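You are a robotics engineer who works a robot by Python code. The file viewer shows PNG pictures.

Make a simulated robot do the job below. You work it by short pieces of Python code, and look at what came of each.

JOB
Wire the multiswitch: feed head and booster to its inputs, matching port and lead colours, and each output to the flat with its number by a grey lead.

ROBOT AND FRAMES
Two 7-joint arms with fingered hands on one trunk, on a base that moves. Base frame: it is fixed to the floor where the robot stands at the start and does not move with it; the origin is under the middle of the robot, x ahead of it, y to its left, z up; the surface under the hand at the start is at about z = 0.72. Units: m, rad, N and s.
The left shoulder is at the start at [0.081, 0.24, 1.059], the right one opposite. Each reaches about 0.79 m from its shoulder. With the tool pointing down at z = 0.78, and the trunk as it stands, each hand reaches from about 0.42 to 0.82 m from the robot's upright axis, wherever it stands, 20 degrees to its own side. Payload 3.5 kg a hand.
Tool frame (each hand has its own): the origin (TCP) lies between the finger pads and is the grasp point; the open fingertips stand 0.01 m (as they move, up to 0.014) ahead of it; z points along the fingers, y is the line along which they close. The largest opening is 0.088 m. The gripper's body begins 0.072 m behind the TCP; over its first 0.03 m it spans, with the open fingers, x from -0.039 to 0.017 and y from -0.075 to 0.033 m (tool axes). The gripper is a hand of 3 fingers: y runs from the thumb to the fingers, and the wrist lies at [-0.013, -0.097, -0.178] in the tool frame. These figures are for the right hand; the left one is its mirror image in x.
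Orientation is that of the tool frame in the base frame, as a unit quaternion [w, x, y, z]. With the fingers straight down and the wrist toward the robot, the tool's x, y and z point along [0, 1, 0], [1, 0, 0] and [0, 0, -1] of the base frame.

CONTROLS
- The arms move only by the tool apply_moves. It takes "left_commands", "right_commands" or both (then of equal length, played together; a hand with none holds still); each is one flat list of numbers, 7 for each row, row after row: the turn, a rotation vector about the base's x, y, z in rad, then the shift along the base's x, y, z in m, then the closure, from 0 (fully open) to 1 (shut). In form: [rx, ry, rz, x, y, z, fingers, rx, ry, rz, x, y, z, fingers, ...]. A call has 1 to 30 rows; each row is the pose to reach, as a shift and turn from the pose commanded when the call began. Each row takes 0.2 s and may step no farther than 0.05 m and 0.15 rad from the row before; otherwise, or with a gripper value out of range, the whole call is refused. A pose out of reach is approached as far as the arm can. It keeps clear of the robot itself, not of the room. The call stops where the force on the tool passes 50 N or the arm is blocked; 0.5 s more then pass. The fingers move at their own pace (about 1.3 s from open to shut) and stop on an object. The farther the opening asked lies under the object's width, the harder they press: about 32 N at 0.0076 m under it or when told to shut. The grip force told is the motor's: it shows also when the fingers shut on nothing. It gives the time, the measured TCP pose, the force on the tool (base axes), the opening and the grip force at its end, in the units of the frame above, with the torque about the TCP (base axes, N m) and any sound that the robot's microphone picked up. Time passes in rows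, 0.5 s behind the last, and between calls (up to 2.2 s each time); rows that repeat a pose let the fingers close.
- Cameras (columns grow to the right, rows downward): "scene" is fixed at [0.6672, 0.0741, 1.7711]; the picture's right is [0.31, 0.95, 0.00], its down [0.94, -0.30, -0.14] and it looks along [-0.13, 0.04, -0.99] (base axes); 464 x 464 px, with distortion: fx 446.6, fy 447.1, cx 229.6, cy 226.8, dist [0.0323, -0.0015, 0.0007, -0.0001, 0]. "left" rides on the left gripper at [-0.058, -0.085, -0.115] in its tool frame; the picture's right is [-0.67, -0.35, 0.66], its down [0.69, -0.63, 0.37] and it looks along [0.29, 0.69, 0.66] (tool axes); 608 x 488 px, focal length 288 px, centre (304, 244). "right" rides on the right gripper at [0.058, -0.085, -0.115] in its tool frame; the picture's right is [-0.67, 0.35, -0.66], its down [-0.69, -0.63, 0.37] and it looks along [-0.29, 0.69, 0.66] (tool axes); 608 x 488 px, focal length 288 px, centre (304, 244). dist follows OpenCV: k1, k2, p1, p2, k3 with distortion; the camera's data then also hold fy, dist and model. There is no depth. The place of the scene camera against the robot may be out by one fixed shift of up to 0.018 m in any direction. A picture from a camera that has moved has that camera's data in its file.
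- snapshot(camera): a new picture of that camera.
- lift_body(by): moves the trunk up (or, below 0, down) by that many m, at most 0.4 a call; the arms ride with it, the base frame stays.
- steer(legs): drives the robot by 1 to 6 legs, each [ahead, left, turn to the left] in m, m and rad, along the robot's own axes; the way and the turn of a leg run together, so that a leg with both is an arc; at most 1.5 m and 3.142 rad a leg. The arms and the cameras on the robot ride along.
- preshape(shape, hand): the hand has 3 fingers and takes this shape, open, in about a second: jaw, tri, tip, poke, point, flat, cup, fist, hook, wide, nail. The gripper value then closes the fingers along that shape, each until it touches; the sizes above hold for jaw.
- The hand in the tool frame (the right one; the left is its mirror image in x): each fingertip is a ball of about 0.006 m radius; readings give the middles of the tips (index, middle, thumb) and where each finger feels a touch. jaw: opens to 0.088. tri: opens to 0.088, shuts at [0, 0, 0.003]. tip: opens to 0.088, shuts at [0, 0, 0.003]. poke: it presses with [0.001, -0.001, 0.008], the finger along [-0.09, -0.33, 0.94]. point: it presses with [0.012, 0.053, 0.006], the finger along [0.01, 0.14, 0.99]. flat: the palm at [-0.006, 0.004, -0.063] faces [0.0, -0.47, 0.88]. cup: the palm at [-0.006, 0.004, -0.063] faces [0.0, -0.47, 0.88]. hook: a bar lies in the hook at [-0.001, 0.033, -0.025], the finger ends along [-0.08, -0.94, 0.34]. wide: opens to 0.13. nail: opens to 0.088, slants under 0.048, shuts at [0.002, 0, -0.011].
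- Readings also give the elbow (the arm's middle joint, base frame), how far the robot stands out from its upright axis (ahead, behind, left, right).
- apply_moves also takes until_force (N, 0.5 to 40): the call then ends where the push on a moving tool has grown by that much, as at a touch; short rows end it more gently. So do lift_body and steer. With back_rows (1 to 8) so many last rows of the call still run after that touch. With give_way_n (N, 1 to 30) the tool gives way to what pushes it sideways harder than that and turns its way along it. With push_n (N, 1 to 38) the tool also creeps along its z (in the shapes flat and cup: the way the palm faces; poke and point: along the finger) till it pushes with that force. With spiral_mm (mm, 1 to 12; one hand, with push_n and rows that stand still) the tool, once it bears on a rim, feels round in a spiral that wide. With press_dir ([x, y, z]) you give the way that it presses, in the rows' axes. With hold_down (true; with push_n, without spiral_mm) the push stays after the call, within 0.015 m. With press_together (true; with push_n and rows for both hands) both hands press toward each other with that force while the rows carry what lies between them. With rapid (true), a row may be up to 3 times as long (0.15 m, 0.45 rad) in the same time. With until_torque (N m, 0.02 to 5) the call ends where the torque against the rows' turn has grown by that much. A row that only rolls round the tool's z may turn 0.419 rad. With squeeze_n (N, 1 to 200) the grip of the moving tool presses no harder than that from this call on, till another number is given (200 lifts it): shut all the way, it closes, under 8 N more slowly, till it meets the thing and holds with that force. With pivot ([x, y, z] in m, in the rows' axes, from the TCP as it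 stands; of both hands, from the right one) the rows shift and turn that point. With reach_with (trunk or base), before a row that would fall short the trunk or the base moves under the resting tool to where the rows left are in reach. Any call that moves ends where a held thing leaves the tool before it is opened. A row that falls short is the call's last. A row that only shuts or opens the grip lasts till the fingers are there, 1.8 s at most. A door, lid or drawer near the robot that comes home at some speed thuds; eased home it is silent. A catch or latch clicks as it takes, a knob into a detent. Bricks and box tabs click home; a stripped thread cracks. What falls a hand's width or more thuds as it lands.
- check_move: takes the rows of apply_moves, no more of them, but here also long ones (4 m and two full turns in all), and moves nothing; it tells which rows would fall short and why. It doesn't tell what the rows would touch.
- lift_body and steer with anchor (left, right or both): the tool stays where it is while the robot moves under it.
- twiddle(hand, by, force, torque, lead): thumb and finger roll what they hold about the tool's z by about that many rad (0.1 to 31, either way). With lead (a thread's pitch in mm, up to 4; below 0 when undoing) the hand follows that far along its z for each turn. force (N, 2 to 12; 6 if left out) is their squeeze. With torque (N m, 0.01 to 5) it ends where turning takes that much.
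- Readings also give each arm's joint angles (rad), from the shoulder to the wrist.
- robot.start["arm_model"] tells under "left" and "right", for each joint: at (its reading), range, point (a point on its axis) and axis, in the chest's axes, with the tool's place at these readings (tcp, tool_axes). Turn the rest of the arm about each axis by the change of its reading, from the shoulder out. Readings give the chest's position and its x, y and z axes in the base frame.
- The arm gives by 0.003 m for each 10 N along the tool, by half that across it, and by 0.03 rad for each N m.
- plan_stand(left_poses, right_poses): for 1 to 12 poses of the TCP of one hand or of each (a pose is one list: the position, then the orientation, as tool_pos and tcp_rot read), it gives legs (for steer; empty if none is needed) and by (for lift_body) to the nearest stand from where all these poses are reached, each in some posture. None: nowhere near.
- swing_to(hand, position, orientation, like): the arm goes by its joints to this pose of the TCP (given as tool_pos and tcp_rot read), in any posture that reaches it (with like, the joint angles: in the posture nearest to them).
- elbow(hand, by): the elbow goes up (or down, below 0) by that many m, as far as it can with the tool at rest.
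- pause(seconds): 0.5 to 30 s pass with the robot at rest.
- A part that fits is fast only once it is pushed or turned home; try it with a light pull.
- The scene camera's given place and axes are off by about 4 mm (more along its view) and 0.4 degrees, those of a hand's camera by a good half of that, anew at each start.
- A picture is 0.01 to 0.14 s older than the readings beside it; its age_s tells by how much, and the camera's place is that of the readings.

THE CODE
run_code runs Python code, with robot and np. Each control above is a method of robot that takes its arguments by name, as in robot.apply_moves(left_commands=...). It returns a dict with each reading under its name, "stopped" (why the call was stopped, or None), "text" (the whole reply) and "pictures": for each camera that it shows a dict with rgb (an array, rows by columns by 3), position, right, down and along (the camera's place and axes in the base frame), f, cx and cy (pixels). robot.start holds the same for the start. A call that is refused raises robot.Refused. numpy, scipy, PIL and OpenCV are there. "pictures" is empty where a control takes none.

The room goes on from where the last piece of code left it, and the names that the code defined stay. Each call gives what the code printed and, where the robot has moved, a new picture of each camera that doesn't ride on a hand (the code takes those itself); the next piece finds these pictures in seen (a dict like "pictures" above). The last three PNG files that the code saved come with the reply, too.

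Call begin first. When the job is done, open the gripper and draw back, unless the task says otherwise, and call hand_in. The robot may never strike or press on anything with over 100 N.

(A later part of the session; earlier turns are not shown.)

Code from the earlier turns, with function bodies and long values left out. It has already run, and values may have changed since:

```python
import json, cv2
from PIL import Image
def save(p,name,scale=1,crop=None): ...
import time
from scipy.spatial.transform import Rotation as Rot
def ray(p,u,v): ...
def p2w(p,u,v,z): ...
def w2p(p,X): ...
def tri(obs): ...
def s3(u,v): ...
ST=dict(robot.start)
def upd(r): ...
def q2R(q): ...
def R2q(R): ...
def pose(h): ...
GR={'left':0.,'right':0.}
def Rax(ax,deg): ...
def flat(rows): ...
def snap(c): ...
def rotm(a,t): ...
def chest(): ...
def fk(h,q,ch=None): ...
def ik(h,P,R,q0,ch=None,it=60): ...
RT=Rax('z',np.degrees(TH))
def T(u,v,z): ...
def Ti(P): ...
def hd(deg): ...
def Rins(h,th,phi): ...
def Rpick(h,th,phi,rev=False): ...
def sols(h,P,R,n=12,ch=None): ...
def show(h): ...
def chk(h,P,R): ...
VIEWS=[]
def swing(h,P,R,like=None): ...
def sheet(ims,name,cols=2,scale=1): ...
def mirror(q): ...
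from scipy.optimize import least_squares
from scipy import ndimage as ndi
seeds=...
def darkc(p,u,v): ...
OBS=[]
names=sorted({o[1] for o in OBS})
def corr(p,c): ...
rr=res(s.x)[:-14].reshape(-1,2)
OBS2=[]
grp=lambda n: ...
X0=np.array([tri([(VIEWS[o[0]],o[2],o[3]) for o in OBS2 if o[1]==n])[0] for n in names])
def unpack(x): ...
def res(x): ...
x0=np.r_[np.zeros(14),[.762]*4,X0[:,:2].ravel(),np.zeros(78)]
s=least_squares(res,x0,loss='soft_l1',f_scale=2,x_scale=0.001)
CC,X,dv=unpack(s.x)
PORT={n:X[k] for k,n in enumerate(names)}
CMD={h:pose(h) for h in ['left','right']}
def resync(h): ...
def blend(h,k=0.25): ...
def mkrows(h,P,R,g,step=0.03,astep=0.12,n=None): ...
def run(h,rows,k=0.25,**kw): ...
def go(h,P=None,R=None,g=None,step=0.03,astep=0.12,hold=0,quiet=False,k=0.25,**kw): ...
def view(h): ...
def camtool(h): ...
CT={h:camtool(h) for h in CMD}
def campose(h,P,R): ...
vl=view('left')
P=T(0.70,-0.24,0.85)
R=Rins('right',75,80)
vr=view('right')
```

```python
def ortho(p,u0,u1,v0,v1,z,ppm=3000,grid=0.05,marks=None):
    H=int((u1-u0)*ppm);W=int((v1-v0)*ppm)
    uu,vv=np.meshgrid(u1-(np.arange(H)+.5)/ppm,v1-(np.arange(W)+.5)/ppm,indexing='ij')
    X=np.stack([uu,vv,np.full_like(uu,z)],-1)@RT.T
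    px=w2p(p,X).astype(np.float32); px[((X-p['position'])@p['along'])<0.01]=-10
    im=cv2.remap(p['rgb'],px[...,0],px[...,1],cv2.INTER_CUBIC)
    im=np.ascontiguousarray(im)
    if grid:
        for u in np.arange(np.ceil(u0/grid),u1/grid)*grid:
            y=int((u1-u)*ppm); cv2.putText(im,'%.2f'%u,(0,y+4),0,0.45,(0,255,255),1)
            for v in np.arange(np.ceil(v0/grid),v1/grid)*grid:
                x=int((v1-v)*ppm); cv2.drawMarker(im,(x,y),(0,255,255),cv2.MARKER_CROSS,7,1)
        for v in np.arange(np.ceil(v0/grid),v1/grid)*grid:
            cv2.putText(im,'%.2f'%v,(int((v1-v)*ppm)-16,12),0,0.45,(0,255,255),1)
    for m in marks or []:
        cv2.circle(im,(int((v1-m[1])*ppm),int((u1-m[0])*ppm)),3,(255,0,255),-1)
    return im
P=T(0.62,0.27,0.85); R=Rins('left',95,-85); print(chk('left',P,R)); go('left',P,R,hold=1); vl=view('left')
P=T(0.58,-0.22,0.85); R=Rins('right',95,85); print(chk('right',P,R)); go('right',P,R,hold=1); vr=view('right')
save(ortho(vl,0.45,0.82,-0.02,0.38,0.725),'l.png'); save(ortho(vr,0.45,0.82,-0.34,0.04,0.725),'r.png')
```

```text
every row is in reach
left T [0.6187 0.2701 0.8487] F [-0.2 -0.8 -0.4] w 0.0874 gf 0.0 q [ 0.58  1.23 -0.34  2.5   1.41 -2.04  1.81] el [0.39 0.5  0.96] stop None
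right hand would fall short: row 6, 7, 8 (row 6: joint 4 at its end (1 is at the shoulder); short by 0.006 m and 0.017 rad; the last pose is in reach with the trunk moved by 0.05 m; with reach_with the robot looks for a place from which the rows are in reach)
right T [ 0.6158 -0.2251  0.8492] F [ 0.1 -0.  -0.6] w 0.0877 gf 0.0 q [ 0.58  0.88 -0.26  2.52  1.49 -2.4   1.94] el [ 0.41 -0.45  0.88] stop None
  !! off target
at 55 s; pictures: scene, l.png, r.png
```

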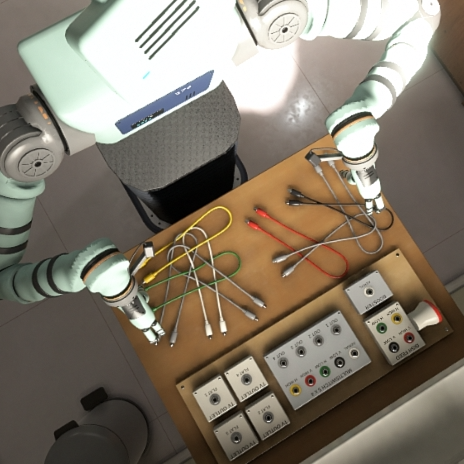

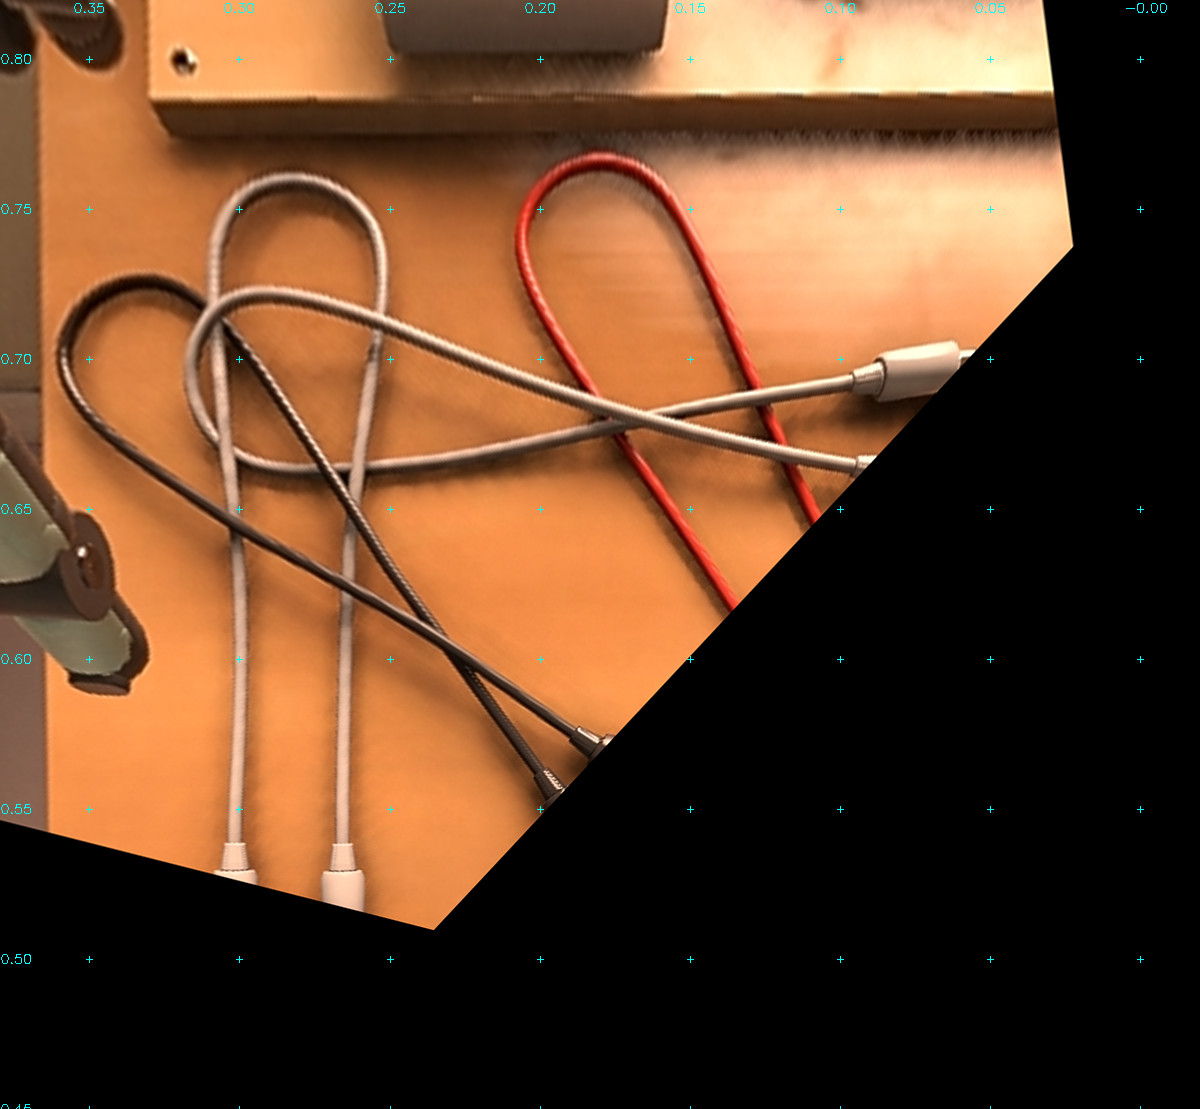

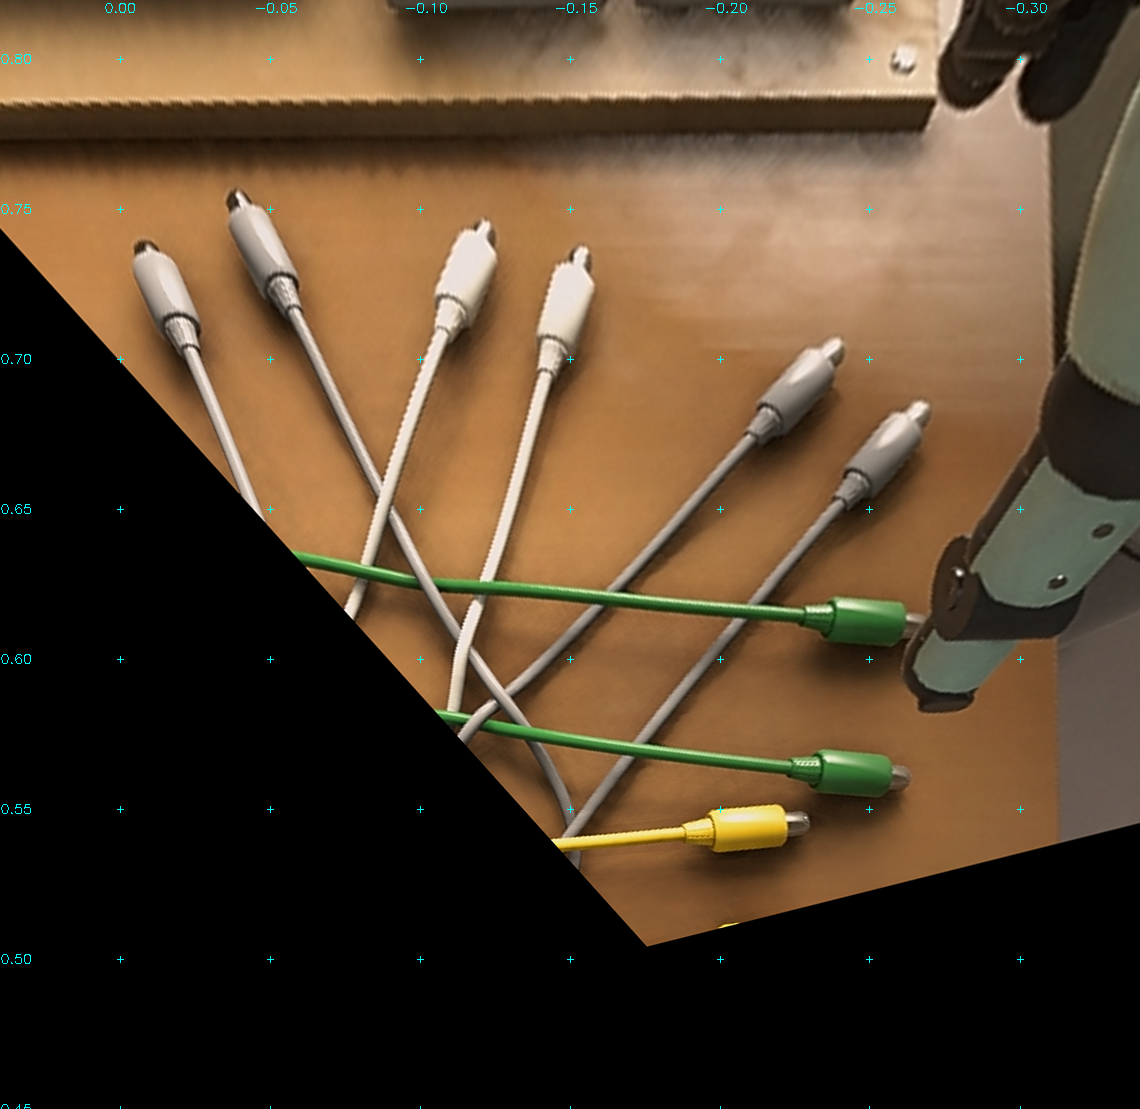

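```python
def grip(h,g,n=2,**kw):
    GR[h]=g; r=run(h,[[0,0,0,0,0,0,g]]*n,k=0,**kw); return r
PM=T(0.74,-0.06,0.88); RM=Rins('right',40,60)
go('right',T(0.70,-0.2,0.9),Rins('right',60,70),g=0.7)
go('right',PM,RM)
for g in (0.6,0.7,0.75,0.8,0.85):
    r=grip('right',g); print(g,ST['right_gripper_width'],ST['right_fingertips'])
# left camera pose that looks at PM
for (u,v_,z,th,phi) in [(0.76,0.08,0.86,35,-75),(0.76,0.08,0.84,30,-90),(0.78,0.06,0.84,30,-80)]:
    P=T(u,v_,z);R=Rins('left',th,phi); c=campose('left',P,R); print(Ti(c['position']),Ti(c['along']),w2p(c,PM),chk('left',P,R))
```

```text
right T [ 0.7014 -0.1969  0.9015] F [-0.  -0.5 -0.3] w 0.0272 gf 0.0 q [ 0.63  0.66 -0.04  2.31  1.32 -2.08  1.91] el [ 0.42 -0.4   0.85] stop None
right T [ 0.7405 -0.0586  0.8785] F [-0.7 -0.9  1. ] w 0.0266 gf 0.0 q [ 0.65  0.3  -0.36  2.18  0.6  -1.72  2.06] el [ 0.43 -0.3   0.8 ] stop None
0.6 0.0354 [[0.0053, 0.0236, 0.0032], [-0.0089, 0.0239, 0.0041], [0.0004, -0.024, 0.0012]]
0.7 0.0261 [[0.0051, 0.0183, 0.0026], [-0.008, 0.019, 0.002], [-0.0005, -0.0191, 0.0023]]
0.75 0.0216 [[0.0056, 0.0165, 0.0037], [-0.0092, 0.0153, 0.0028], [0.0001, -0.0174, 0.0013]]
0.8 0.0154 [[0.0058, 0.0138, 0.0032], [-0.0087, 0.0135, 0.003], [0.0005, -0.015, 0.0031]]
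0.85 0.0125 [[0.0053, 0.0069, 0.0023], [-0.0097, 0.0109, 0.0024], [0.001, -0.0044, -0.0001]]
[0.6629 0.1135 0.9752] [ 0.7683 -0.1805 -0.6141] [587.6619 315.6615] every row is in reach
[0.6749 0.1474 0.9498] [ 0.6954 -0.4253 -0.5793] [548.6601 256.5411] every row is in reach
[0.6845 0.1115 0.9498] [ 0.7587 -0.298  -0.5793] [596.1261 316.5871] every row is in reach
at 63 s; pictures: scene
```

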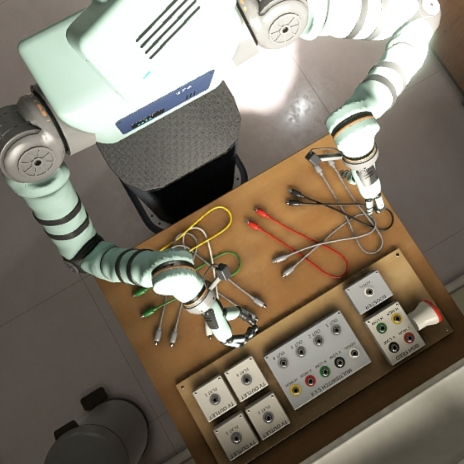

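```python
def elbow(h,by):
    r=upd(robot.elbow(hand=h,by=by)); show(h); return r
elbow('right',0.12)
grip('right',0.75); print(ST['right_gripper_width'],ST['right_fingertips'])
def lookpose(h,X,R,px,dist):
    c=campose(h,np.zeros(3),R); o,d=ray(c,*px); return X-d*dist-o
for th,phi in [(35,-110),(30,-120),(45,-110),(20,-110)]:
    R=Rins('left',th,phi); P=lookpose('left',PM,R,(470,200),0.19); c=campose('left',P,R)
    print(th,phi,Ti(P),Ti(c['position']),chk('left',P,R))
```

```text
right T [ 0.7405 -0.0587  0.8787] F [-0.2 -0.8  0. ] w 0.0127 gf 0.1 q [ 0.98  0.82 -0.82  2.2   0.71 -1.58  2.65] el [ 0.5  -0.4   0.92] stop None
0.0207 [[0.005, 0.0169, 0.0036], [-0.0088, 0.0175, 0.0037], [-0.0003, -0.0168, 0.0022]]
35 -110 [0.7608 0.0309 0.8298] [0.7005 0.1141 0.945 ] every row is in reach
30 -120 [0.7739 0.0218 0.822 ] [0.7338 0.1227 0.9317] every row is in reach
45 -110 [0.7633 0.0378 0.8467] [0.6958 0.1013 0.9701] every row is in reach
20 -110 [0.7553 0.0157 0.8076] [0.7045 0.1251 0.904 ] every row is in reach
at 65 s; pictures: scene
```

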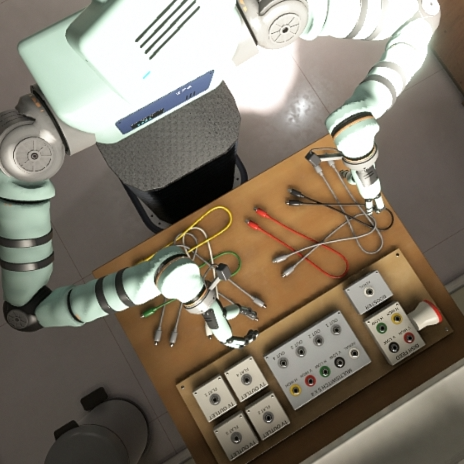

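```python
R=Rins('left',35,-110); P=lookpose('left',PM,R,(470,200),0.20)
go('left',T(0.72,0.2,0.87),Rins('left',55,-100),g=0.75)
go('left',P,R,hold=1)
vl=view('left'); vr=view('right')
def draw(p,pts,col=(255,0,255),scale=2,crop=None):
    x0,y0=(crop[0],crop[1]) if crop else (0,0)
    im=Image.fromarray(p['rgb']); im=im.crop(crop) if crop else im
    im=np.array(im.resize((im.width*scale,im.height*scale),Image.LANCZOS))
    for X in pts:
        u,v=w2p(p,X); cv2.circle(im,(int(round((u-x0+.5)*scale-.5)),int(round((v-y0+.5)*scale-.5))),2,col,-1)
    return im
def tips(h): P,R=CMD[h]; return [P+R@np.array(t) for t in ST[h+'_fingertips']]
save(draw(vl,tips('right')+tips('left')),'l.png'); save(draw(vr,tips('right')+tips('left')),'r.png')
```

```text
left T [0.7221 0.2001 0.8691] F [ 0.1  1.3 -0.6] w 0.0216 gf 0.1 q [ 0.61  0.88 -0.09  1.96  1.65 -1.45  1.05] el [0.41 0.45 0.88] stop None
left T [0.758  0.0395 0.8322] F [-0.5  0.3 -0.1] w 0.0216 gf 0.0 q [ 0.79  0.48 -0.27  1.59  1.65 -1.26  0.82] el [0.47 0.33 0.84] stop None
at 69 s; pictures: scene, l.png, r.png
```

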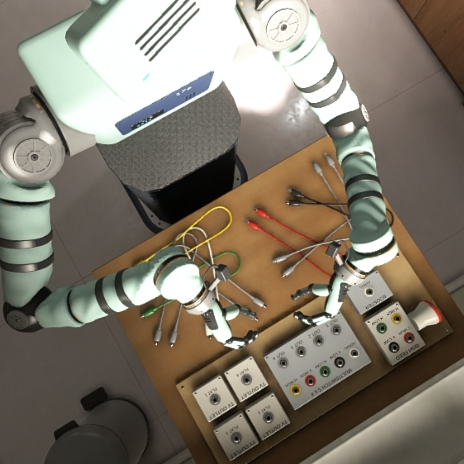

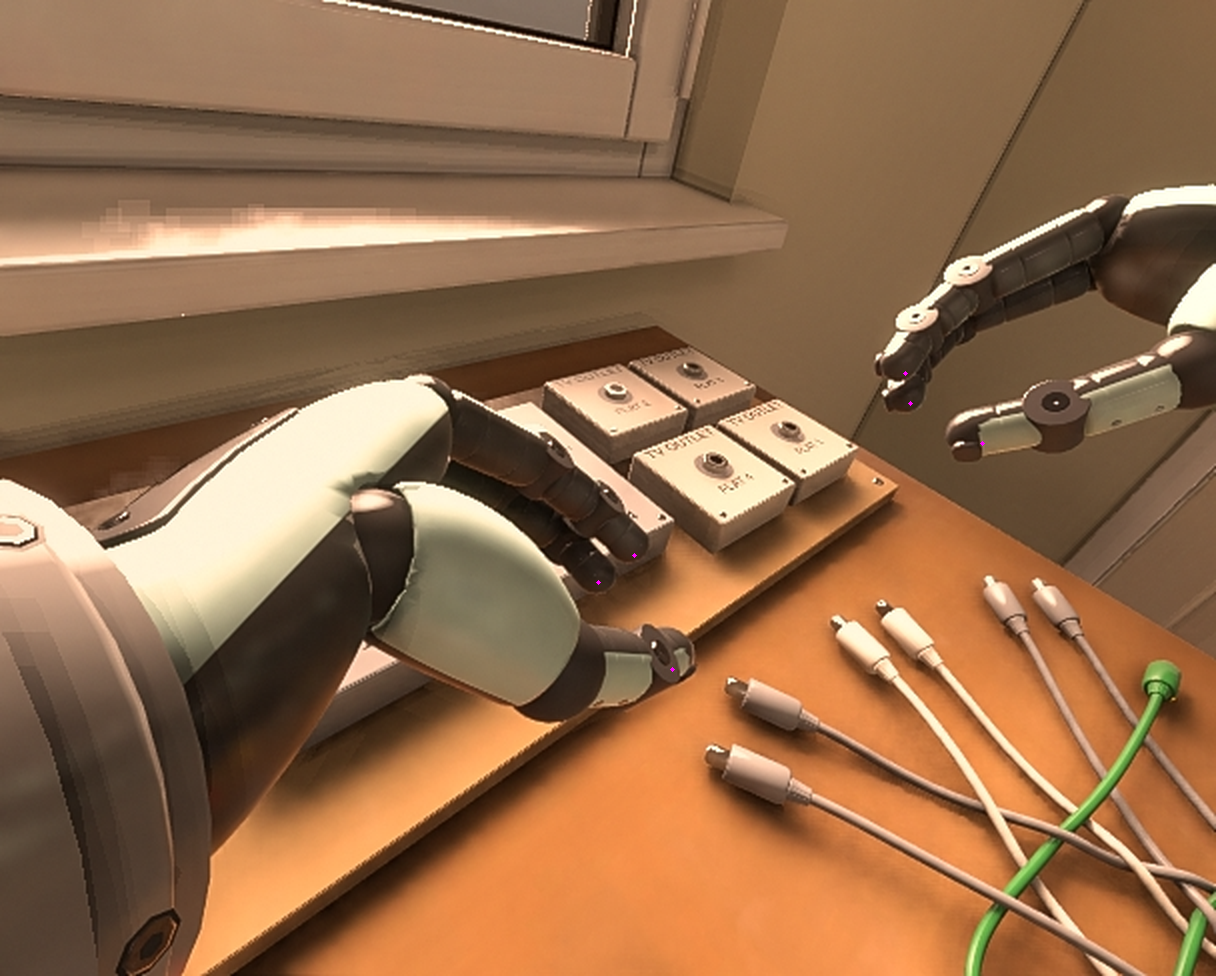

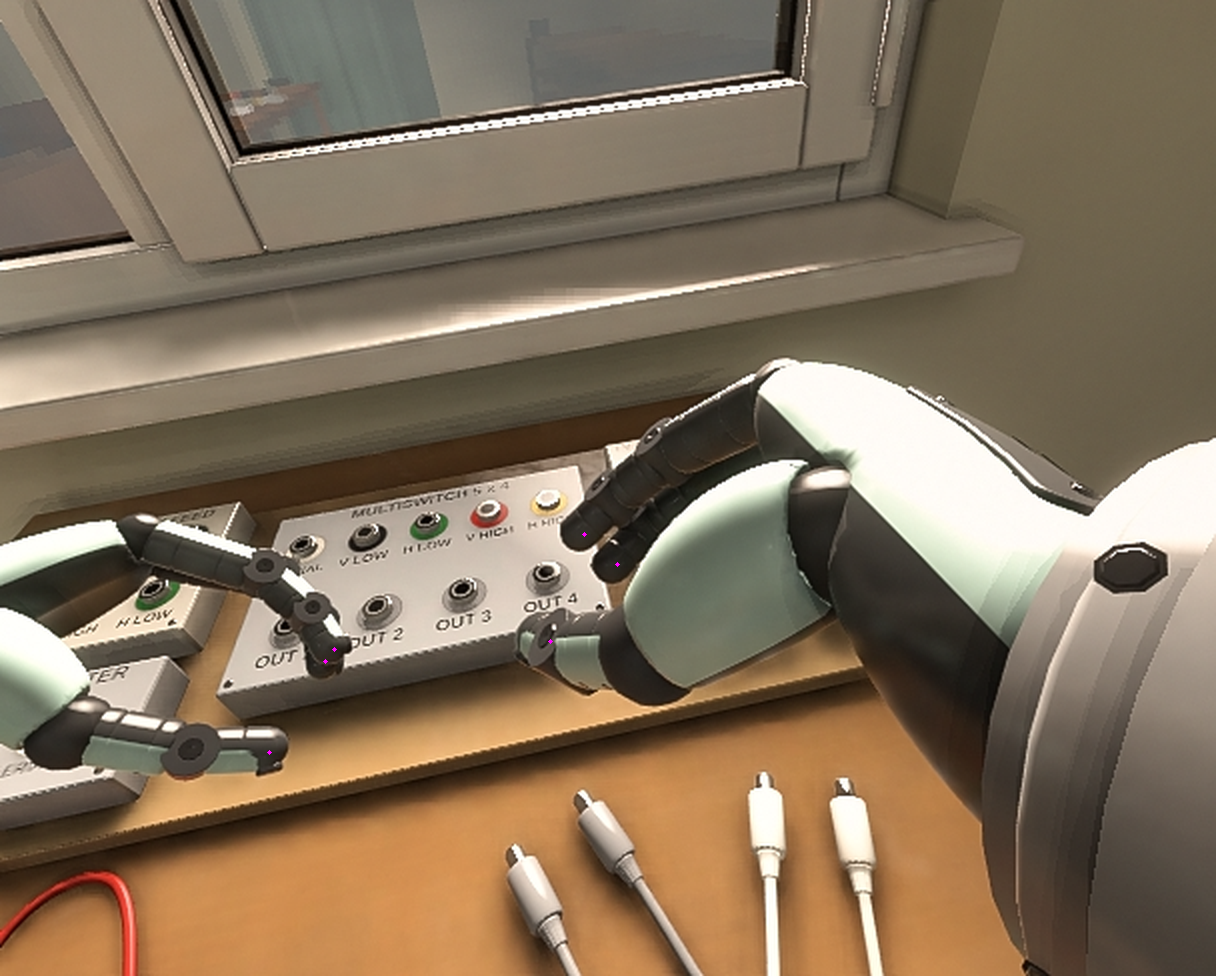

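```python
for n,a,b in [('w1 relief end',(770,876),(890,676)),('w2 relief end',(863,892),(936,664)),('gB2 relief end',(634,878),(817,724)),('gB1',(559,943),(810,798)),('gB1 tip',(514,850),(709,753)),('gB2 tip',(581,795),(729,685))]:
    X,e=tri([(vr,a[0]/2-.25,a[1]/2-.25),(vl,b[0]/2-.25,b[1]/2-.25)]); print(n,Ti(X),e)
sheet([ortho(vr,0.68,0.77,-0.17,0.01,0.727,6000,0.01*2),ortho(vl,0.68,0.77,-0.17,0.01,0.727,6000,0.02)],'r.png',1)
```

```text
w1 relief end [ 0.7075 -0.1107  0.7325] [[-0.5, -4.0], [1.7, 2.6]]
w2 relief end [ 0.6966 -0.1436  0.7289] [[-0.7, -3.9], [1.6, 2.3]]
gB2 relief end [ 0.7162 -0.0584  0.7318] [[-0.0, -2.4], [1.0, 1.8]]
gB1 [ 0.7004 -0.0271  0.734 ] [[0.2, -2.2], [1.0, 1.7]]
gB1 tip [ 0.7367 -0.0107  0.7285] [[0.2, -2.1], [0.9, 1.9]]
gB2 tip [ 0.7522 -0.0415  0.7297] [[-0.0, -1.8], [0.7, 1.6]]
at 69 s; pictures: r.png
```

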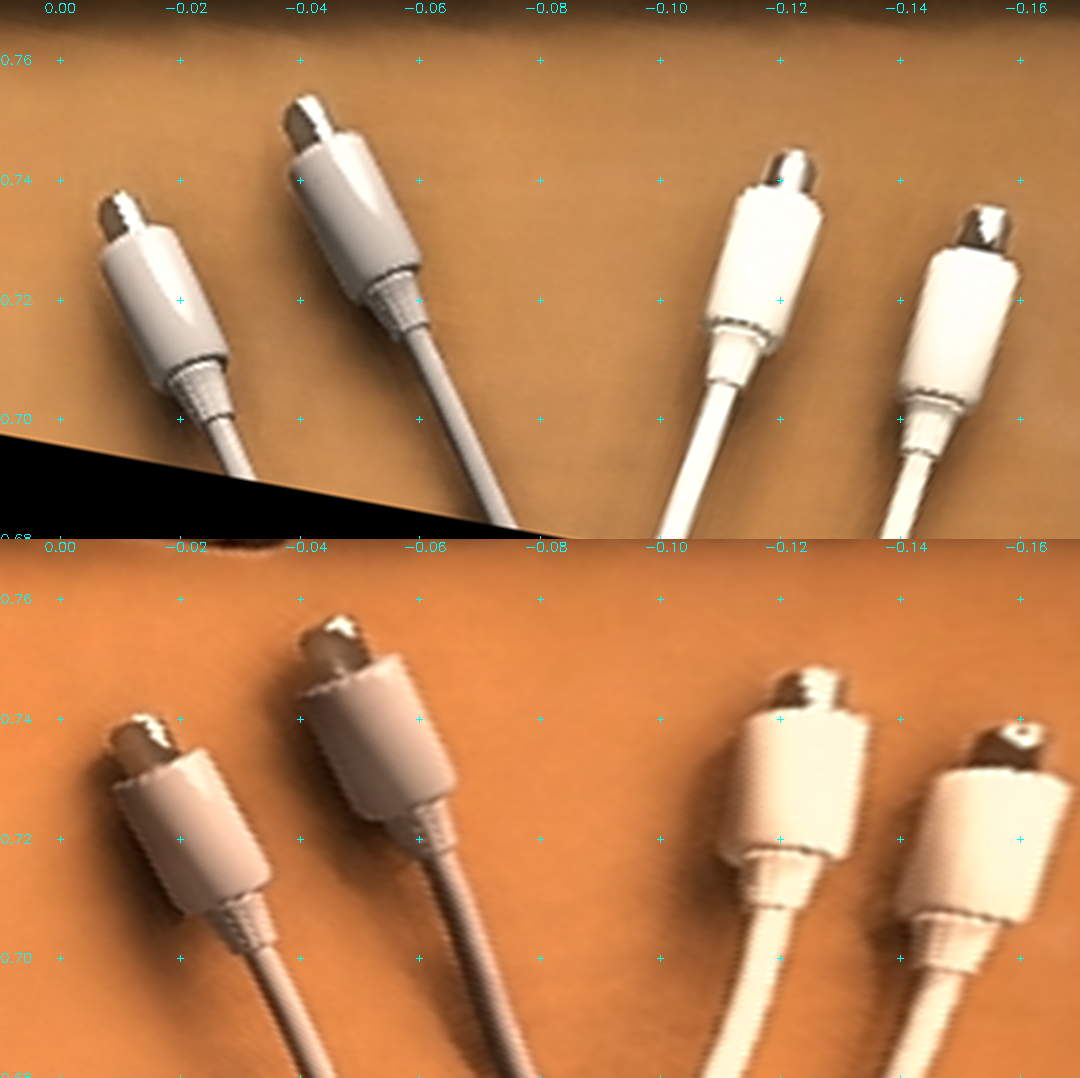

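```python
def rawview(h):
    p=dict(snap(h)); p['hand']=h; Pm,Rm=pose(h); Pc,Rc=CMD[h]
    D=Rc@Rm.T
    p['position']=Pc+D@(p['position']-Pm)
    for k in ('right','down','along'): p[k]=D@p[k]
    p['tool']=(Pc.copy(),Rc.copy()); p['tools']={k:(CMD[k][0].copy(),CMD[k][1].copy()) for k in CMD}; p['dm']=Pm-Pc; return p
def view(h):
    r=rawview(h); p=corr(r,CC[h]); p['raw']=r; return p
def minelbow(h,z=0.86):
    if ST[h+'_elbow'][2]<z: elbow(h,z+0.04-ST[h+'_elbow'][2])
CAL=[]
go('left',T(0.72,0.30,0.9),Rins('left',60,-80))
for (u,v_,z,th,phi) in [(0.86,-0.12,0.82,80,100),(0.88,-0.10,0.83,85,70),(0.88,-0.12,0.81,50,85),(0.86,0.0,0.82,30,80),(0.86,0.06,0.83,60,100),(0.89,0.12,0.83,45,70),(0.92,0.0,0.82,65,60),(0.9,-0.08,0.83,65,35),(0.84,-0.12,0.82,35,60)]:
    P=T(u,v_,z);R=Rins('right',th,phi); c=chk('right',P,R)
    if 'every' in c:
        go('right',P,R,hold=3,quiet=True); CAL.append(rawview('right')); print(CAL[-1]['dm']*1000,ST['right_elbow'][2])
    else: print(c)
go('right',T(0.72,-0.28,0.9),Rins('right',60,80))
for (u,v_,z,th,phi) in [(0.86,0.12,0.82,80,100),(0.88,0.10,0.83,85,70),(0.88,0.12,0.81,50,85),(0.86,0.0,0.82,30,80),(0.86,-0.06,0.83,60,100),(0.89,-0.10,0.83,45,70),(0.92,0.05,0.82,65,60),(0.92,0.14,0.83,65,35),(0.86,0.19,0.83,35,60)]:
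    P=T(u,v_,z);R=Rins('left',th,-phi); c=chk('left',P,R)
    if 'every' in c:
        go('left',P,R,hold=3,quiet=True); CAL.append(rawview('left')); print(CAL[-1]['dm']*1000,ST['left_elbow'][2])
    else: print(c)
go('left',T(0.72,0.30,0.9),Rins('left',60,-80))
sheet([draw(corr(p,CC[p['hand']]),PORT.values(),scale=1) for p in CAL],'r.png',4,0.5)
```

```text
left T [0.7211 0.2998 0.8997] F [-0.3 -0.3 -0.3] w 0.0216 gf 0.0 q [ 0.47  1.08  0.09  2.05  1.56 -1.48  1.33] el [0.37 0.5  0.93] stop None
[ 1.6055  0.2477 -0.3   ] 1.0099
[-0.0095  0.3358  0.6   ] 1.0198
[-0.883   0.6492  0.6   ] 0.9697
[-0.0539 -1.0331  1.125 ] 0.8985
[ 0.0915 -0.3235  0.075 ] 0.9923
[-0.1209  0.126   0.15  ] 0.9602
[-0.7692  0.1716 -1.425 ] 0.9848
[ 0.4004  0.2739 -0.525 ] 0.973
[ 0.1939 -0.4539  0.825 ] 0.9336
right T [ 0.7188 -0.2809  0.8995] F [-0.4 -0.3 -0.1] w 0.0208 gf 0.1 q [ 1.21  1.73 -1.11  2.12  1.41 -0.65  1.49] el [ 0.38 -0.52  1.12] stop None
[ 0.3868  0.0111 -1.05  ] 0.9195
[0.1749 0.8761 1.5   ] 0.9354
[ 0.2983  1.6877 -0.525 ] 0.8839
[-0.5789  0.6919 -0.075 ] 0.8387
[ 0.5508 -0.9927  0.    ] 0.9239
[ 1.1462 -0.101   0.45  ] 0.9037
[ 0.7394 -0.1996 -0.9   ] 0.9188
[-0.2801 -0.3727 -0.3   ] 0.9066
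[-0.7561  0.0015 -0.075 ] 0.8491
left T [0.7209 0.2989 0.9001] F [ 0.2 -0.4 -0.2] w 0.0216 gf 0.1 q [ 0.46  1.32 -0.06  2.05  1.55 -1.18  1.34] el [0.36 0.52 0.99] stop None
at 113 s; pictures: scene, r.png
```

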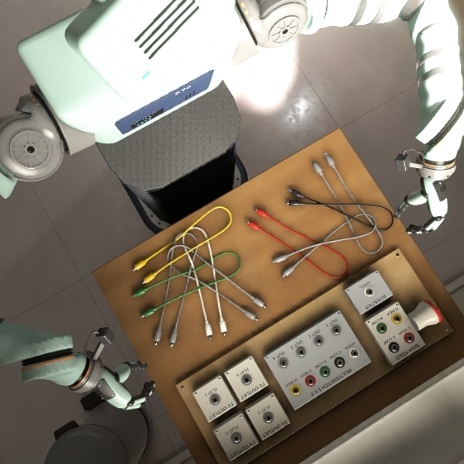

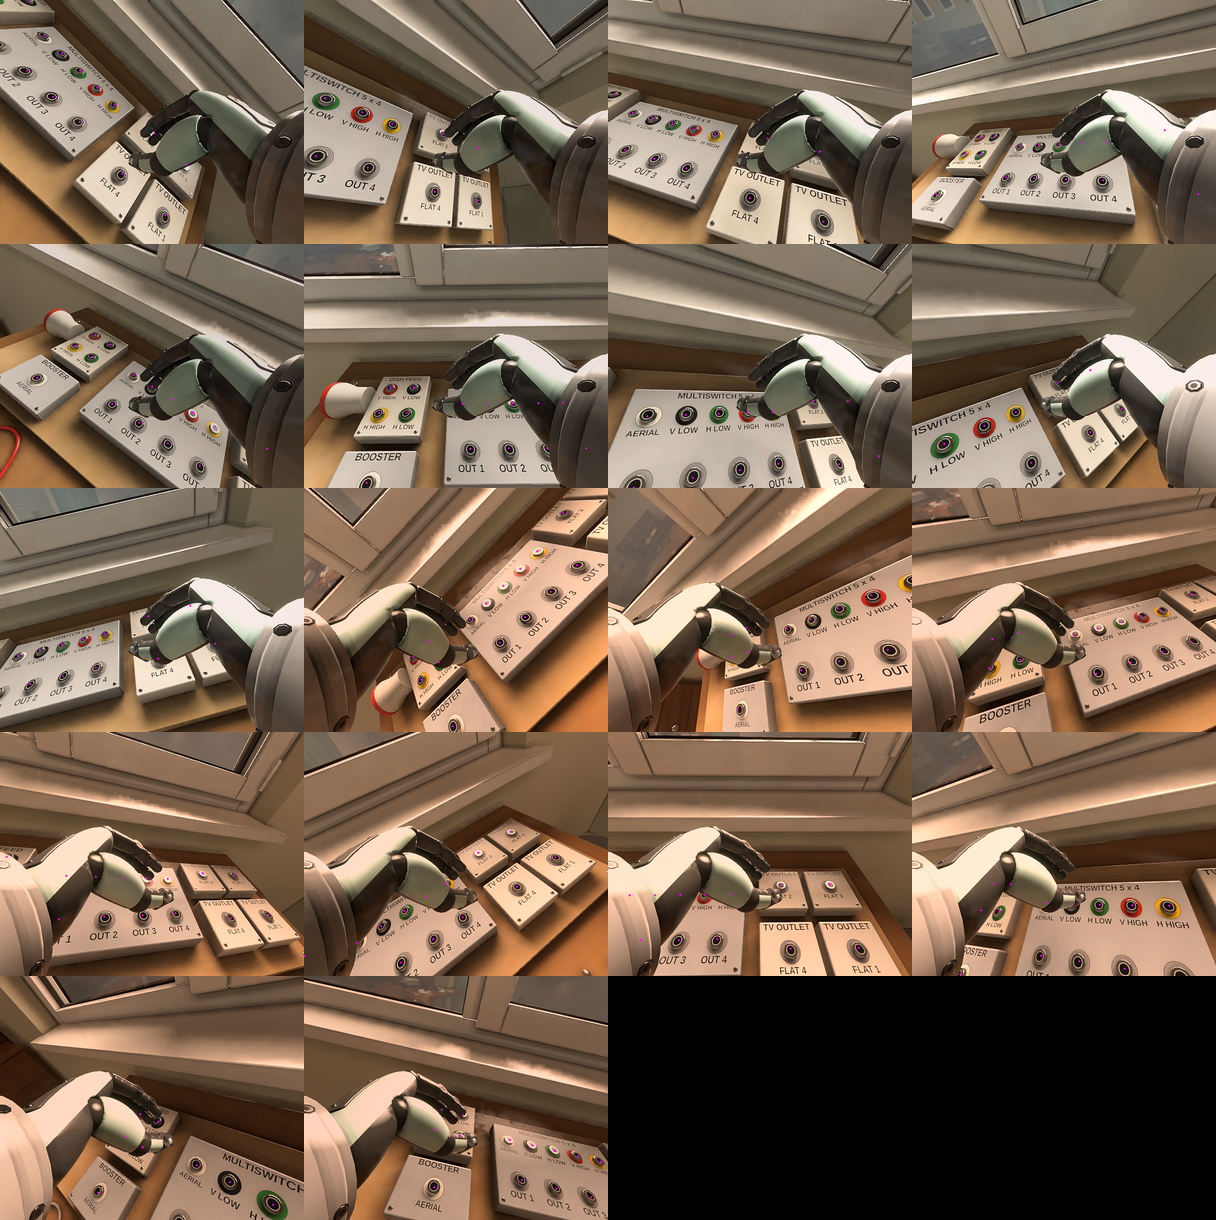

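```python
hpoly=np.array([(245,310),(270,245),(310,200),(385,168),(500,195),(608,205),(608,488),(480,488),(470,410),(400,335),(340,365),(280,362),(245,340)],np.int32)
def inhand(h,u,v):
    if h=='left': u=608-u
    return cv2.pointPolygonTest(hpoly,(float(u),float(v)),False)>=0
def darkc2(p,u,v):
    g=p['rgb'].astype(np.float32).mean(2); s=6;W=14
    pa=cv2.resize(cv2.getRectSubPix(g,(2*W+1,2*W+1),(float(u),float(v))),None,fx=s,fy=s,interpolation=cv2.INTER_CUBIC); c=(pa.shape[0]-1)/2
    ci=int(c); base=np.median(pa[ci-6:ci+7,ci-6:ci+7])
    if base>70: return None
    pts=[]
    for a in np.linspace(0,2*np.pi,48,endpoint=False):
        t=np.arange(6,W*s-2,0.5); val=ndi.map_coordinates(pa,[c+t*np.sin(a),c+t*np.cos(a)],order=1)
        k=np.argmax(val>base+20)
        if k>0:
            pk=val[k:k+24].max(); k=np.argmax(val>(base+pk)/2); pts.append((t[k]*np.cos(a),t[k]*np.sin(a)))
    if len(pts)<40: return None
    pts=np.array(pts,np.float32); (x,y),(a,b),an=cv2.fitEllipse(pts)
    A=Rax('z',-an)[:2,:2]; e=np.linalg.norm(((pts-[x,y])@A.T)/[a/2,b/2],axis=1)-1
    if e.std()>0.07: return None
    return u+x/s,v+y/s,max(a,b)/s
ALL=VIEWS[:13]+CAL
OB=[]
for i,p in enumerate(ALL):
    pc=corr(p,CC[p['hand']])
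    for n in names:
        u,v_=w2p(pc,PORT[n])
        if i<13 and n not in seeds[i]: continue
        if not(15<u<593 and 15<v_<473) or (i>=13 and inhand(p['hand'],u,v_)): continue
        c=darkc2(p,u,v_)
        if c and np.hypot(c[0]-u,c[1]-v_)<4: OB.append((i,n,c[0],c[1]))
print(len(OB),{n:sum(o[1]==n for o in OB) for n in names})
NV=len(ALL); OI=np.array([o[0] for o in OB]); ON=np.array([names.index(o[1]) for o in OB]); OU=np.array([o[2:4] for o in OB])
def res(x):
    cc,X,dv=unpack(x); r=np.zeros((len(OB),2))
    for i,p in enumerate(ALL):
        m=OI==i
        if m.any(): r[m]=w2p(corr(corr(p,cc[p['hand']]),np.r_[dv[i],0]),X[ON[m]])-OU[m]
    w=np.array([1/.0025]*3+[1/.004]*3+[1/.003])
    return np.r_[r.ravel()/0.2,x[:7]*w,x[7:14]*w,(dv*np.array([1/.0005]*3+[1/.0015]*3)).ravel()]
x0=np.r_[CC['right'],CC['left'],[.761]*4,np.array([PORT[n][:2] for n in names]).ravel(),np.zeros(6*NV)]
s=least_squares(res,x0,loss='soft_l1',f_scale=2,x_scale=0.001,max_nfev=30)
CC,X,dv=unpack(s.x); print(CC); print(np.round(dv*1000,1)); print(np.sqrt(np.mean(res(s.x)[:2*len(OB)]**2))*.2)
PORT={n:X[k] for k,n in enumerate(names)}
for n in names: print(n,Ti(PORT[n]))
```

```text
189 {'aer': 12, 'boo': 7, 'dhh': 4, 'dhl': 7, 'dvh': 4, 'dvl': 5, 'f1': 10, 'f2': 6, 'f3': 4, 'f4': 12, 'hh': 11, 'hl': 17, 'o1': 10, 'o2': 17, 'o3': 19, 'o4': 19, 'vh': 15, 'vl': 10}
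{'right': array([ 0.0025,  0.0018,  0.0002, -0.0036, -0.0009, -0.001 , -0.0009]), 'left': array([ 0.0004, -0.0011,  0.0003, -0.0014, -0.0015, -0.0003, -0.0009])}
[[ 0.1 -0.4 -0.2 -0.4  0.4  1. ]
 [ 0.4  0.  -0.  -0.1  0.9  0.1]
 [ 0.1  0.8  0.8 -1.2  0.8 -0.3]
 [ 0.1 -0.4 -0.8  0.6 -0.4 -0.1]
 [ 0.5  0.4 -0.1 -1.2  0.1 -0.5]
 [-0.6 -1.   0.2  1.2 -1.   0.6]
 [ 0.3  0.7 -0.2 -1.4  0.2 -0.8]
 [ 0.1 -0.2  0.1  0.9  0.4  0.2]
 [ 0.5  0.5 -0.1 -0.7  0.3 -1.1]
 [-0.1 -0.3 -0.5  0.4  0.  -1. ]
 [-0.   0.1 -1.  -0.8  0.9  2.2]
 [-0.  -0.1  1.   0.7 -0.5 -0.2]
 [-1.1  0.3  0.4 -0.1 -0.9  1.9]
 [ 0.9 -0.3  1.8  1.9 -0.5 -0.6]
 [-0.  -0.  -0.8  0.9 -1.9  0.9]
 [-0.5  0.5 -0.8 -0.8  0.6  3.1]
 [ 0.8 -0.6 -0.7  0.2  0.  -1.6]
 [-0.2 -0.5  0.5  1.2 -1.5 -3. ]
 [-0.2 -0.3  0.4  1.2  0.5  1.6]
 [-0.5  1.1 -0.  -0.8 -1.6 -3.4]
 [-0.2  0.2  0.6 -0.1  0.7 -0.1]
 [-0.8  0.1 -0.  -1.4  2.4  2.3]
 [ 0.1 -0.1 -0.  -0.3 -0.7 -0.3]
 [-1.8 -0.6 -0.7  1.  -1.3  1.2]
 [-0.  -0.  -0.   0.  -0.   0. ]
 [-0.4 -0.7 -0.5 -0.1 -0.   3.1]
 [-0.1 -0.1 -0.2  0.1 -0.9 -2.2]
 [ 0.3  0.1  1.5  0.7  0.  -1.7]
 [ 0.9 -0.1  0.5  1.   2.6  0.2]
 [ 0.4  1.6  1.  -1.6 -0.8 -3.4]
 [ 0.2  0.3 -0.9 -1.6  1.3  1. ]]
0.07660678275820465
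aer [0.9174 0.1038 0.7613]
boo [0.8223 0.2048 0.7615]
dhh [0.902  0.2255 0.7614]
dhl [0.9024 0.1856 0.7614]
dvh [0.95   0.2261 0.7614]
dvl [0.9505 0.1861 0.7614]
f1 [ 0.8474 -0.2094  0.7611]
f2 [ 0.9369 -0.1283  0.7611]
f3 [ 0.9378 -0.2085  0.7611]
f4 [ 0.8466 -0.1292  0.7611]
hh [ 0.9189 -0.0483  0.7613]
hl [0.9181 0.0277 0.7613]
o1 [0.8553 0.0961 0.7613]
o2 [0.8558 0.0501 0.7613]
o3 [0.8563 0.0041 0.7613]
o4 [ 0.8567 -0.042   0.7613]
vh [ 0.9185 -0.0103  0.7613]
vl [0.9177 0.0658 0.7613]
at 113 s; pictures: none, as the robot has not moved
```

```python
A=[];B=[]
for i in range(13,NV):
    if (OI==i).sum()<4: continue
    p=corr(ALL[i],CC[ALL[i]['hand']]); q=corr(p,np.r_[dv[i],0])
    Rp=np.array([p['right'],p['down'],p['along']]).T; Rq=np.array([q['right'],q['down'],q['along']]).T
    tcp=p['tool'][0]; d=q['position']+Rq@Rp.T@(tcp-p['position'])-tcp
    A.append(d);B.append(ALL[i]['dm'])
A=np.array(A)*1000;B=np.array(B)*1000
print('slope',(A*B).sum()/(B*B).sum(),'std',A.std(),(A-B).std())
CT={h:camtool(h) for h in CMD}
# table touch with right hand, tilted as for picking
R=Rpick('right',35,-20)
go('right',T(0.73,-0.195,0.80),R,g=0.70,hold=1)
go('right',T(0.73,-0.195,0.745),R,hold=1)
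r=go('right',T(0.73,-0.195,0.715),R,step=0.002,until_force=2.5)
print(r['text'][-900:])
print([Ti(t) for t in tips('right')])
```

```text
slope 0.7801254256984254 std 0.7429845968376492 0.5609543199804631
right T [ 0.7293 -0.1953  0.8006] F [1.1 0.1 0.1] w 0.0256 gf 0.1 q [ 1.27  1.34 -1.34  2.13  0.77 -0.7   0.35] el [ 0.46 -0.48  1.05] stop None
right T [ 0.7306 -0.1942  0.7451] F [ 0.2 -0.5  0.2] w 0.0256 gf 0.1 q [ 1.13  1.24 -1.32  2.03  0.6  -0.66  0.38] el [ 0.46 -0.48  1.01] stop None
right T [ 0.7301 -0.1942  0.7342] F [ 0.9 -1.3  2.6] w 0.0265 gf 0.0 q [ 1.09  1.22 -1.31  2.01  0.56 -0.65  0.38] el [ 0.46 -0.47  1.  ] stop stopped in row 8 (right hand): the force on the tool changed by as much as was asked; the commanded pose now lies on the row's line, as far along as the tool got
 -0.02]
right_wrist_force: [1.2, -1.1, 2.6]
right_wrist_torque: [0.07, -0.01, -0.07]
right_gripper_width: 0.0265
right_finger_force: 0.0
right_shape: jaw
right_fingertips: [[0.0052, 0.019, 0.0024], [-0.0094, 0.0194, 0.0046], [-0.0003, -0.0202, 0.0022]]
right_touch: [[0.0086, 0.0198, 0.0105], -, -]
right_joint angles: [1.094, 1.222, -1.311, 2.009, 0.559, -0.648, 0.384]
right_elbow: [0.5572, -0.361, 1.0026]
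right joints allow a turn about the tool's z of: [2.443, -4.887]
trunk travel left (down, up): [-0.15, 0.305]
robot x, y, heading: [0.1839, 0.0395, 0.219]
stands out: [0.577, 0.254, 0.597, 0.545]
chest position: [0.2292, 0.0508, 1.0663]
chest axes: [[0.9462, 0.2108, -0.2455], [-0.2176, 0.976, -0.0004], [0.2395, 0.0538, 0.9694]]
stopped in row 8 (right hand): the force on the tool changed by as much as was asked; the commanded pose now lies on the row's line, as far along as the tool got
[array([ 0.7338, -0.1754,  0.7292]), array([ 0.7464, -0.1795,  0.7357]), array([ 0.7247, -0.2137,  0.7326])]
at 120 s; pictures: scene
```

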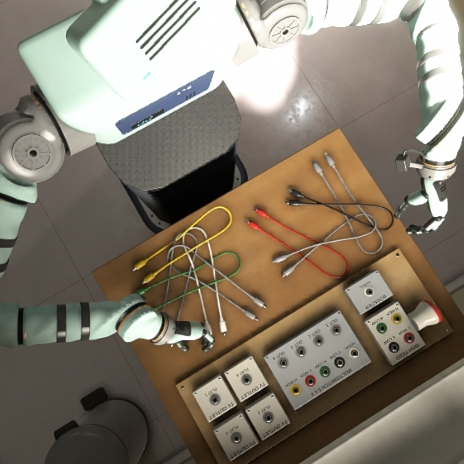

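```python
def view(h):
    r=dict(snap(h)); r['hand']=h; p=corr(r,CC[h]); p['tool']=pose(h); p['tools']={k:pose(k) for k in CMD}; return p
CT={h:camtool(h) for h in CMD}
DIM=dict(rb=0.0072,lb=0.024,rt=0.004,lt=0.009,r1=0.0044,r2=0.003,lr=0.009)
def outline(p,C,a,D=None):
    D=D or DIM; a=a/np.linalg.norm(a); w=C-p['position']; n=np.cross(a,w); n/=np.linalg.norm(n); m=np.cross(n,a)
    if m@w<0: m=-m     # m points away from camera
    hb=D['lb']/2; pts=[];nr=[]
    def side(s0,s1,r0,r1,k):
        for t in (np.arange(k)+.5)/k:
            for sg in (1,-1): pts.append(C+a*(s0+(s1-s0)*t)+sg*n*(r0+(r1-r0)*t)); nr.append(sg*n)
    def arc(s,r,sg,angs):
        away=sg*(a@(C+a*s-p['position']))>0   # face hidden -> near arc is outline
        for t in np.radians(angs):
            rad=(-m if away else m)*np.cos(t)+n*np.sin(t); pts.append(C+a*s+r*rad); nr.append(sg*a*np.cos(t)+rad*0.5)
    side(-hb,hb,D['rb'],D['rb'],10); side(hb+.002,hb+D['lt']-.001,D['rt'],D['rt'],3); side(-hb-.002,-hb-D['lr'],D['r1']-.0003,D['r2'],3)
    side(-hb-D['lr']-.001,-hb-D['lr']-.007,.002,.002,2)
    arc(hb,D['rb'],1,[-65,-50,-38,38,50,65]); arc(-hb,D['rb'],-1,[-65,-50,50,65]); arc(hb+D['lt'],D['rt'],1,[-30,0,30])
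    pts=np.array(pts); nr=np.array(nr); px=w2p(p,pts); d=w2p(p,pts+nr*1e-4)-px; d/=np.linalg.norm(d,axis=1)[:,None]
    return px,d
def escore(p,C,a,sig,D=None):
    key=('bl',sig)
    if key not in p:
        lab=cv2.cvtColor(p['rgb'],cv2.COLOR_RGB2LAB).astype(np.float32); lab[...,1:]*=2; p[key]=cv2.GaussianBlur(lab,(0,0),sig)
    px,d=outline(p,C,a,D); e=max(0.8,sig)
    q=np.stack([px+d*e,px-d*e]).astype(np.float32)
    val=np.stack([ndi.map_coordinates(p[key][...,c],[q[...,1],q[...,0]],order=1,mode='nearest') for c in range(3)],-1)
    g=np.linalg.norm(val[0]-val[1],axis=1)
    return np.mean(np.sqrt(np.minimum(g,120)+2))
from scipy.optimize import minimize
def fitplug(views,C0,a0,fixz=None,sigs=(1.6,0.7),sp=0.004,sa=0.25,frames=None,starts=6):
    a0=a0/np.linalg.norm(a0); e1=np.cross(a0,[0.01,0.02,1.] if abs(a0[2])<0.9 else [1,0,0]); e1/=np.linalg.norm(e1); e2=np.cross(a0,e1)
    def get(x):
        C=C0+x[:3]*0.001; a=a0+(x[3]*e1+x[4]*e2)*0.05
        if fixz is not None: C[2]=fixz; a[2]=a0[2]
        return C,a/np.linalg.norm(a)
    def f(x,sig):
        C,a=get(x); s=0
        for i,p in enumerate(views):
            if frames: s+=escore(p,frames[i][0]+frames[i][1]@C,frames[i][1]@a,sig)
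            else: s+=escore(p,C,a,sig)
        return -s/len(views)+0.1*(np.sum((x[:3]*0.001/sp)**2)+np.sum((x[3:]*0.05/sa)**2))
    best=None; rg=np.random.default_rng(1)
    for k in range(starts):
        x=np.zeros(5) if k==0 else rg.normal(size=5)*np.r_[[sp*400]*3,[sa*8]*2]
        for sig in sigs:
            r=minimize(f,x,args=(sig,),method='Nelder-Mead',options=dict(initial_simplex=np.vstack([x,x+np.eye(5)*sig*0.8]),xatol=0.03,fatol=1e-3,maxfev=260)); x=r.x
        if best is None or r.fun<best.fun: best=r
    return (*get(best.x),-best.fun)
def overlay(p,C,a,size=400,span=0.075,extra=()):
    c=w2p(p,C); dist=(C-p['position'])@p['along']; half=span/2*p['f']/dist; sc=size/(2*half)
    M=np.array([[sc,0,size/2-c[0]*sc],[0,sc,size/2-c[1]*sc]]); im=cv2.warpAffine(p['rgb'],M,(size,size),flags=cv2.INTER_CUBIC)
    if a is not None:
        for q in outline(p,C,a)[0]: cv2.circle(im,tuple(int(round(t)) for t in M@np.r_[q,1]),1,(255,0,255),-1)
    for X in extra: cv2.drawMarker(im,tuple(int(round(t)) for t in M@np.r_[w2p(p,X),1]),(0,255,255),cv2.MARKER_CROSS,9,1)
    return im
def desc(C,a):
    t=Ti(a); return 'C %s head %.1f pitch %.1f'%(Ti(C),np.degrees(np.arctan2(t[1],t[0])),np.degrees(np.arcsin(t[2])))
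go('right',T(0.73,-0.195,0.80),R); go('right',T(0.74,-0.14,0.80),Rins('right',70,70),hold=2); v1=view('right')
go('right',T(0.76,-0.19,0.79),Rins('right',65,95),hold=2); v2=view('right')
t0=time.time(); ims=[]
for c0,h0 in [((0.7245,-0.1165),-17),((0.7150,-0.1495),-13),((0.733,-0.049),25)]:
    C,a,sc=fitplug([v1,v2],T(*c0,0.729),hd(h0)); print(desc(C,a),sc); ims+=[overlay(v,C,a) for v in (v1,v2)]
print(time.time()-t0)
sheet(ims[0::2]+ims[1::2],'r.png',3)
```

```text
right T [ 0.7311 -0.1955  0.7978] F [ 0.1 -0.   0.2] w 0.0266 gf 0.1 q [ 1.24  1.33 -1.31  2.13  0.76 -0.71  0.36] el [ 0.46 -0.49  1.05] stop None
right T [ 0.7408 -0.1399  0.7991] F [-0.1  0.1 -0.3] w 0.0266 gf 0.0 q [ 1.02  0.96 -0.9   2.06  1.01 -1.62  2.19] el [ 0.49 -0.43  0.95] stop None
right T [ 0.7611 -0.1898  0.7894] F [-0.3 -0.  -0.1] w 0.0266 gf 0.0 q [ 0.96  1.17 -0.87  1.85  1.26 -0.87  1.24] el [ 0.46 -0.48  0.98] stop None
C [ 0.7236 -0.1182  0.7293] head -19.1 pitch -7.8 6.8999587293445765
C [ 0.7136 -0.1507  0.7275] head -16.7 pitch 0.4 6.8539529628025
C [ 0.7326 -0.0525  0.7292] head 28.3 pitch -2.9 5.583828943289432
4.010393381118774
at 126 s; pictures: scene, r.png
```

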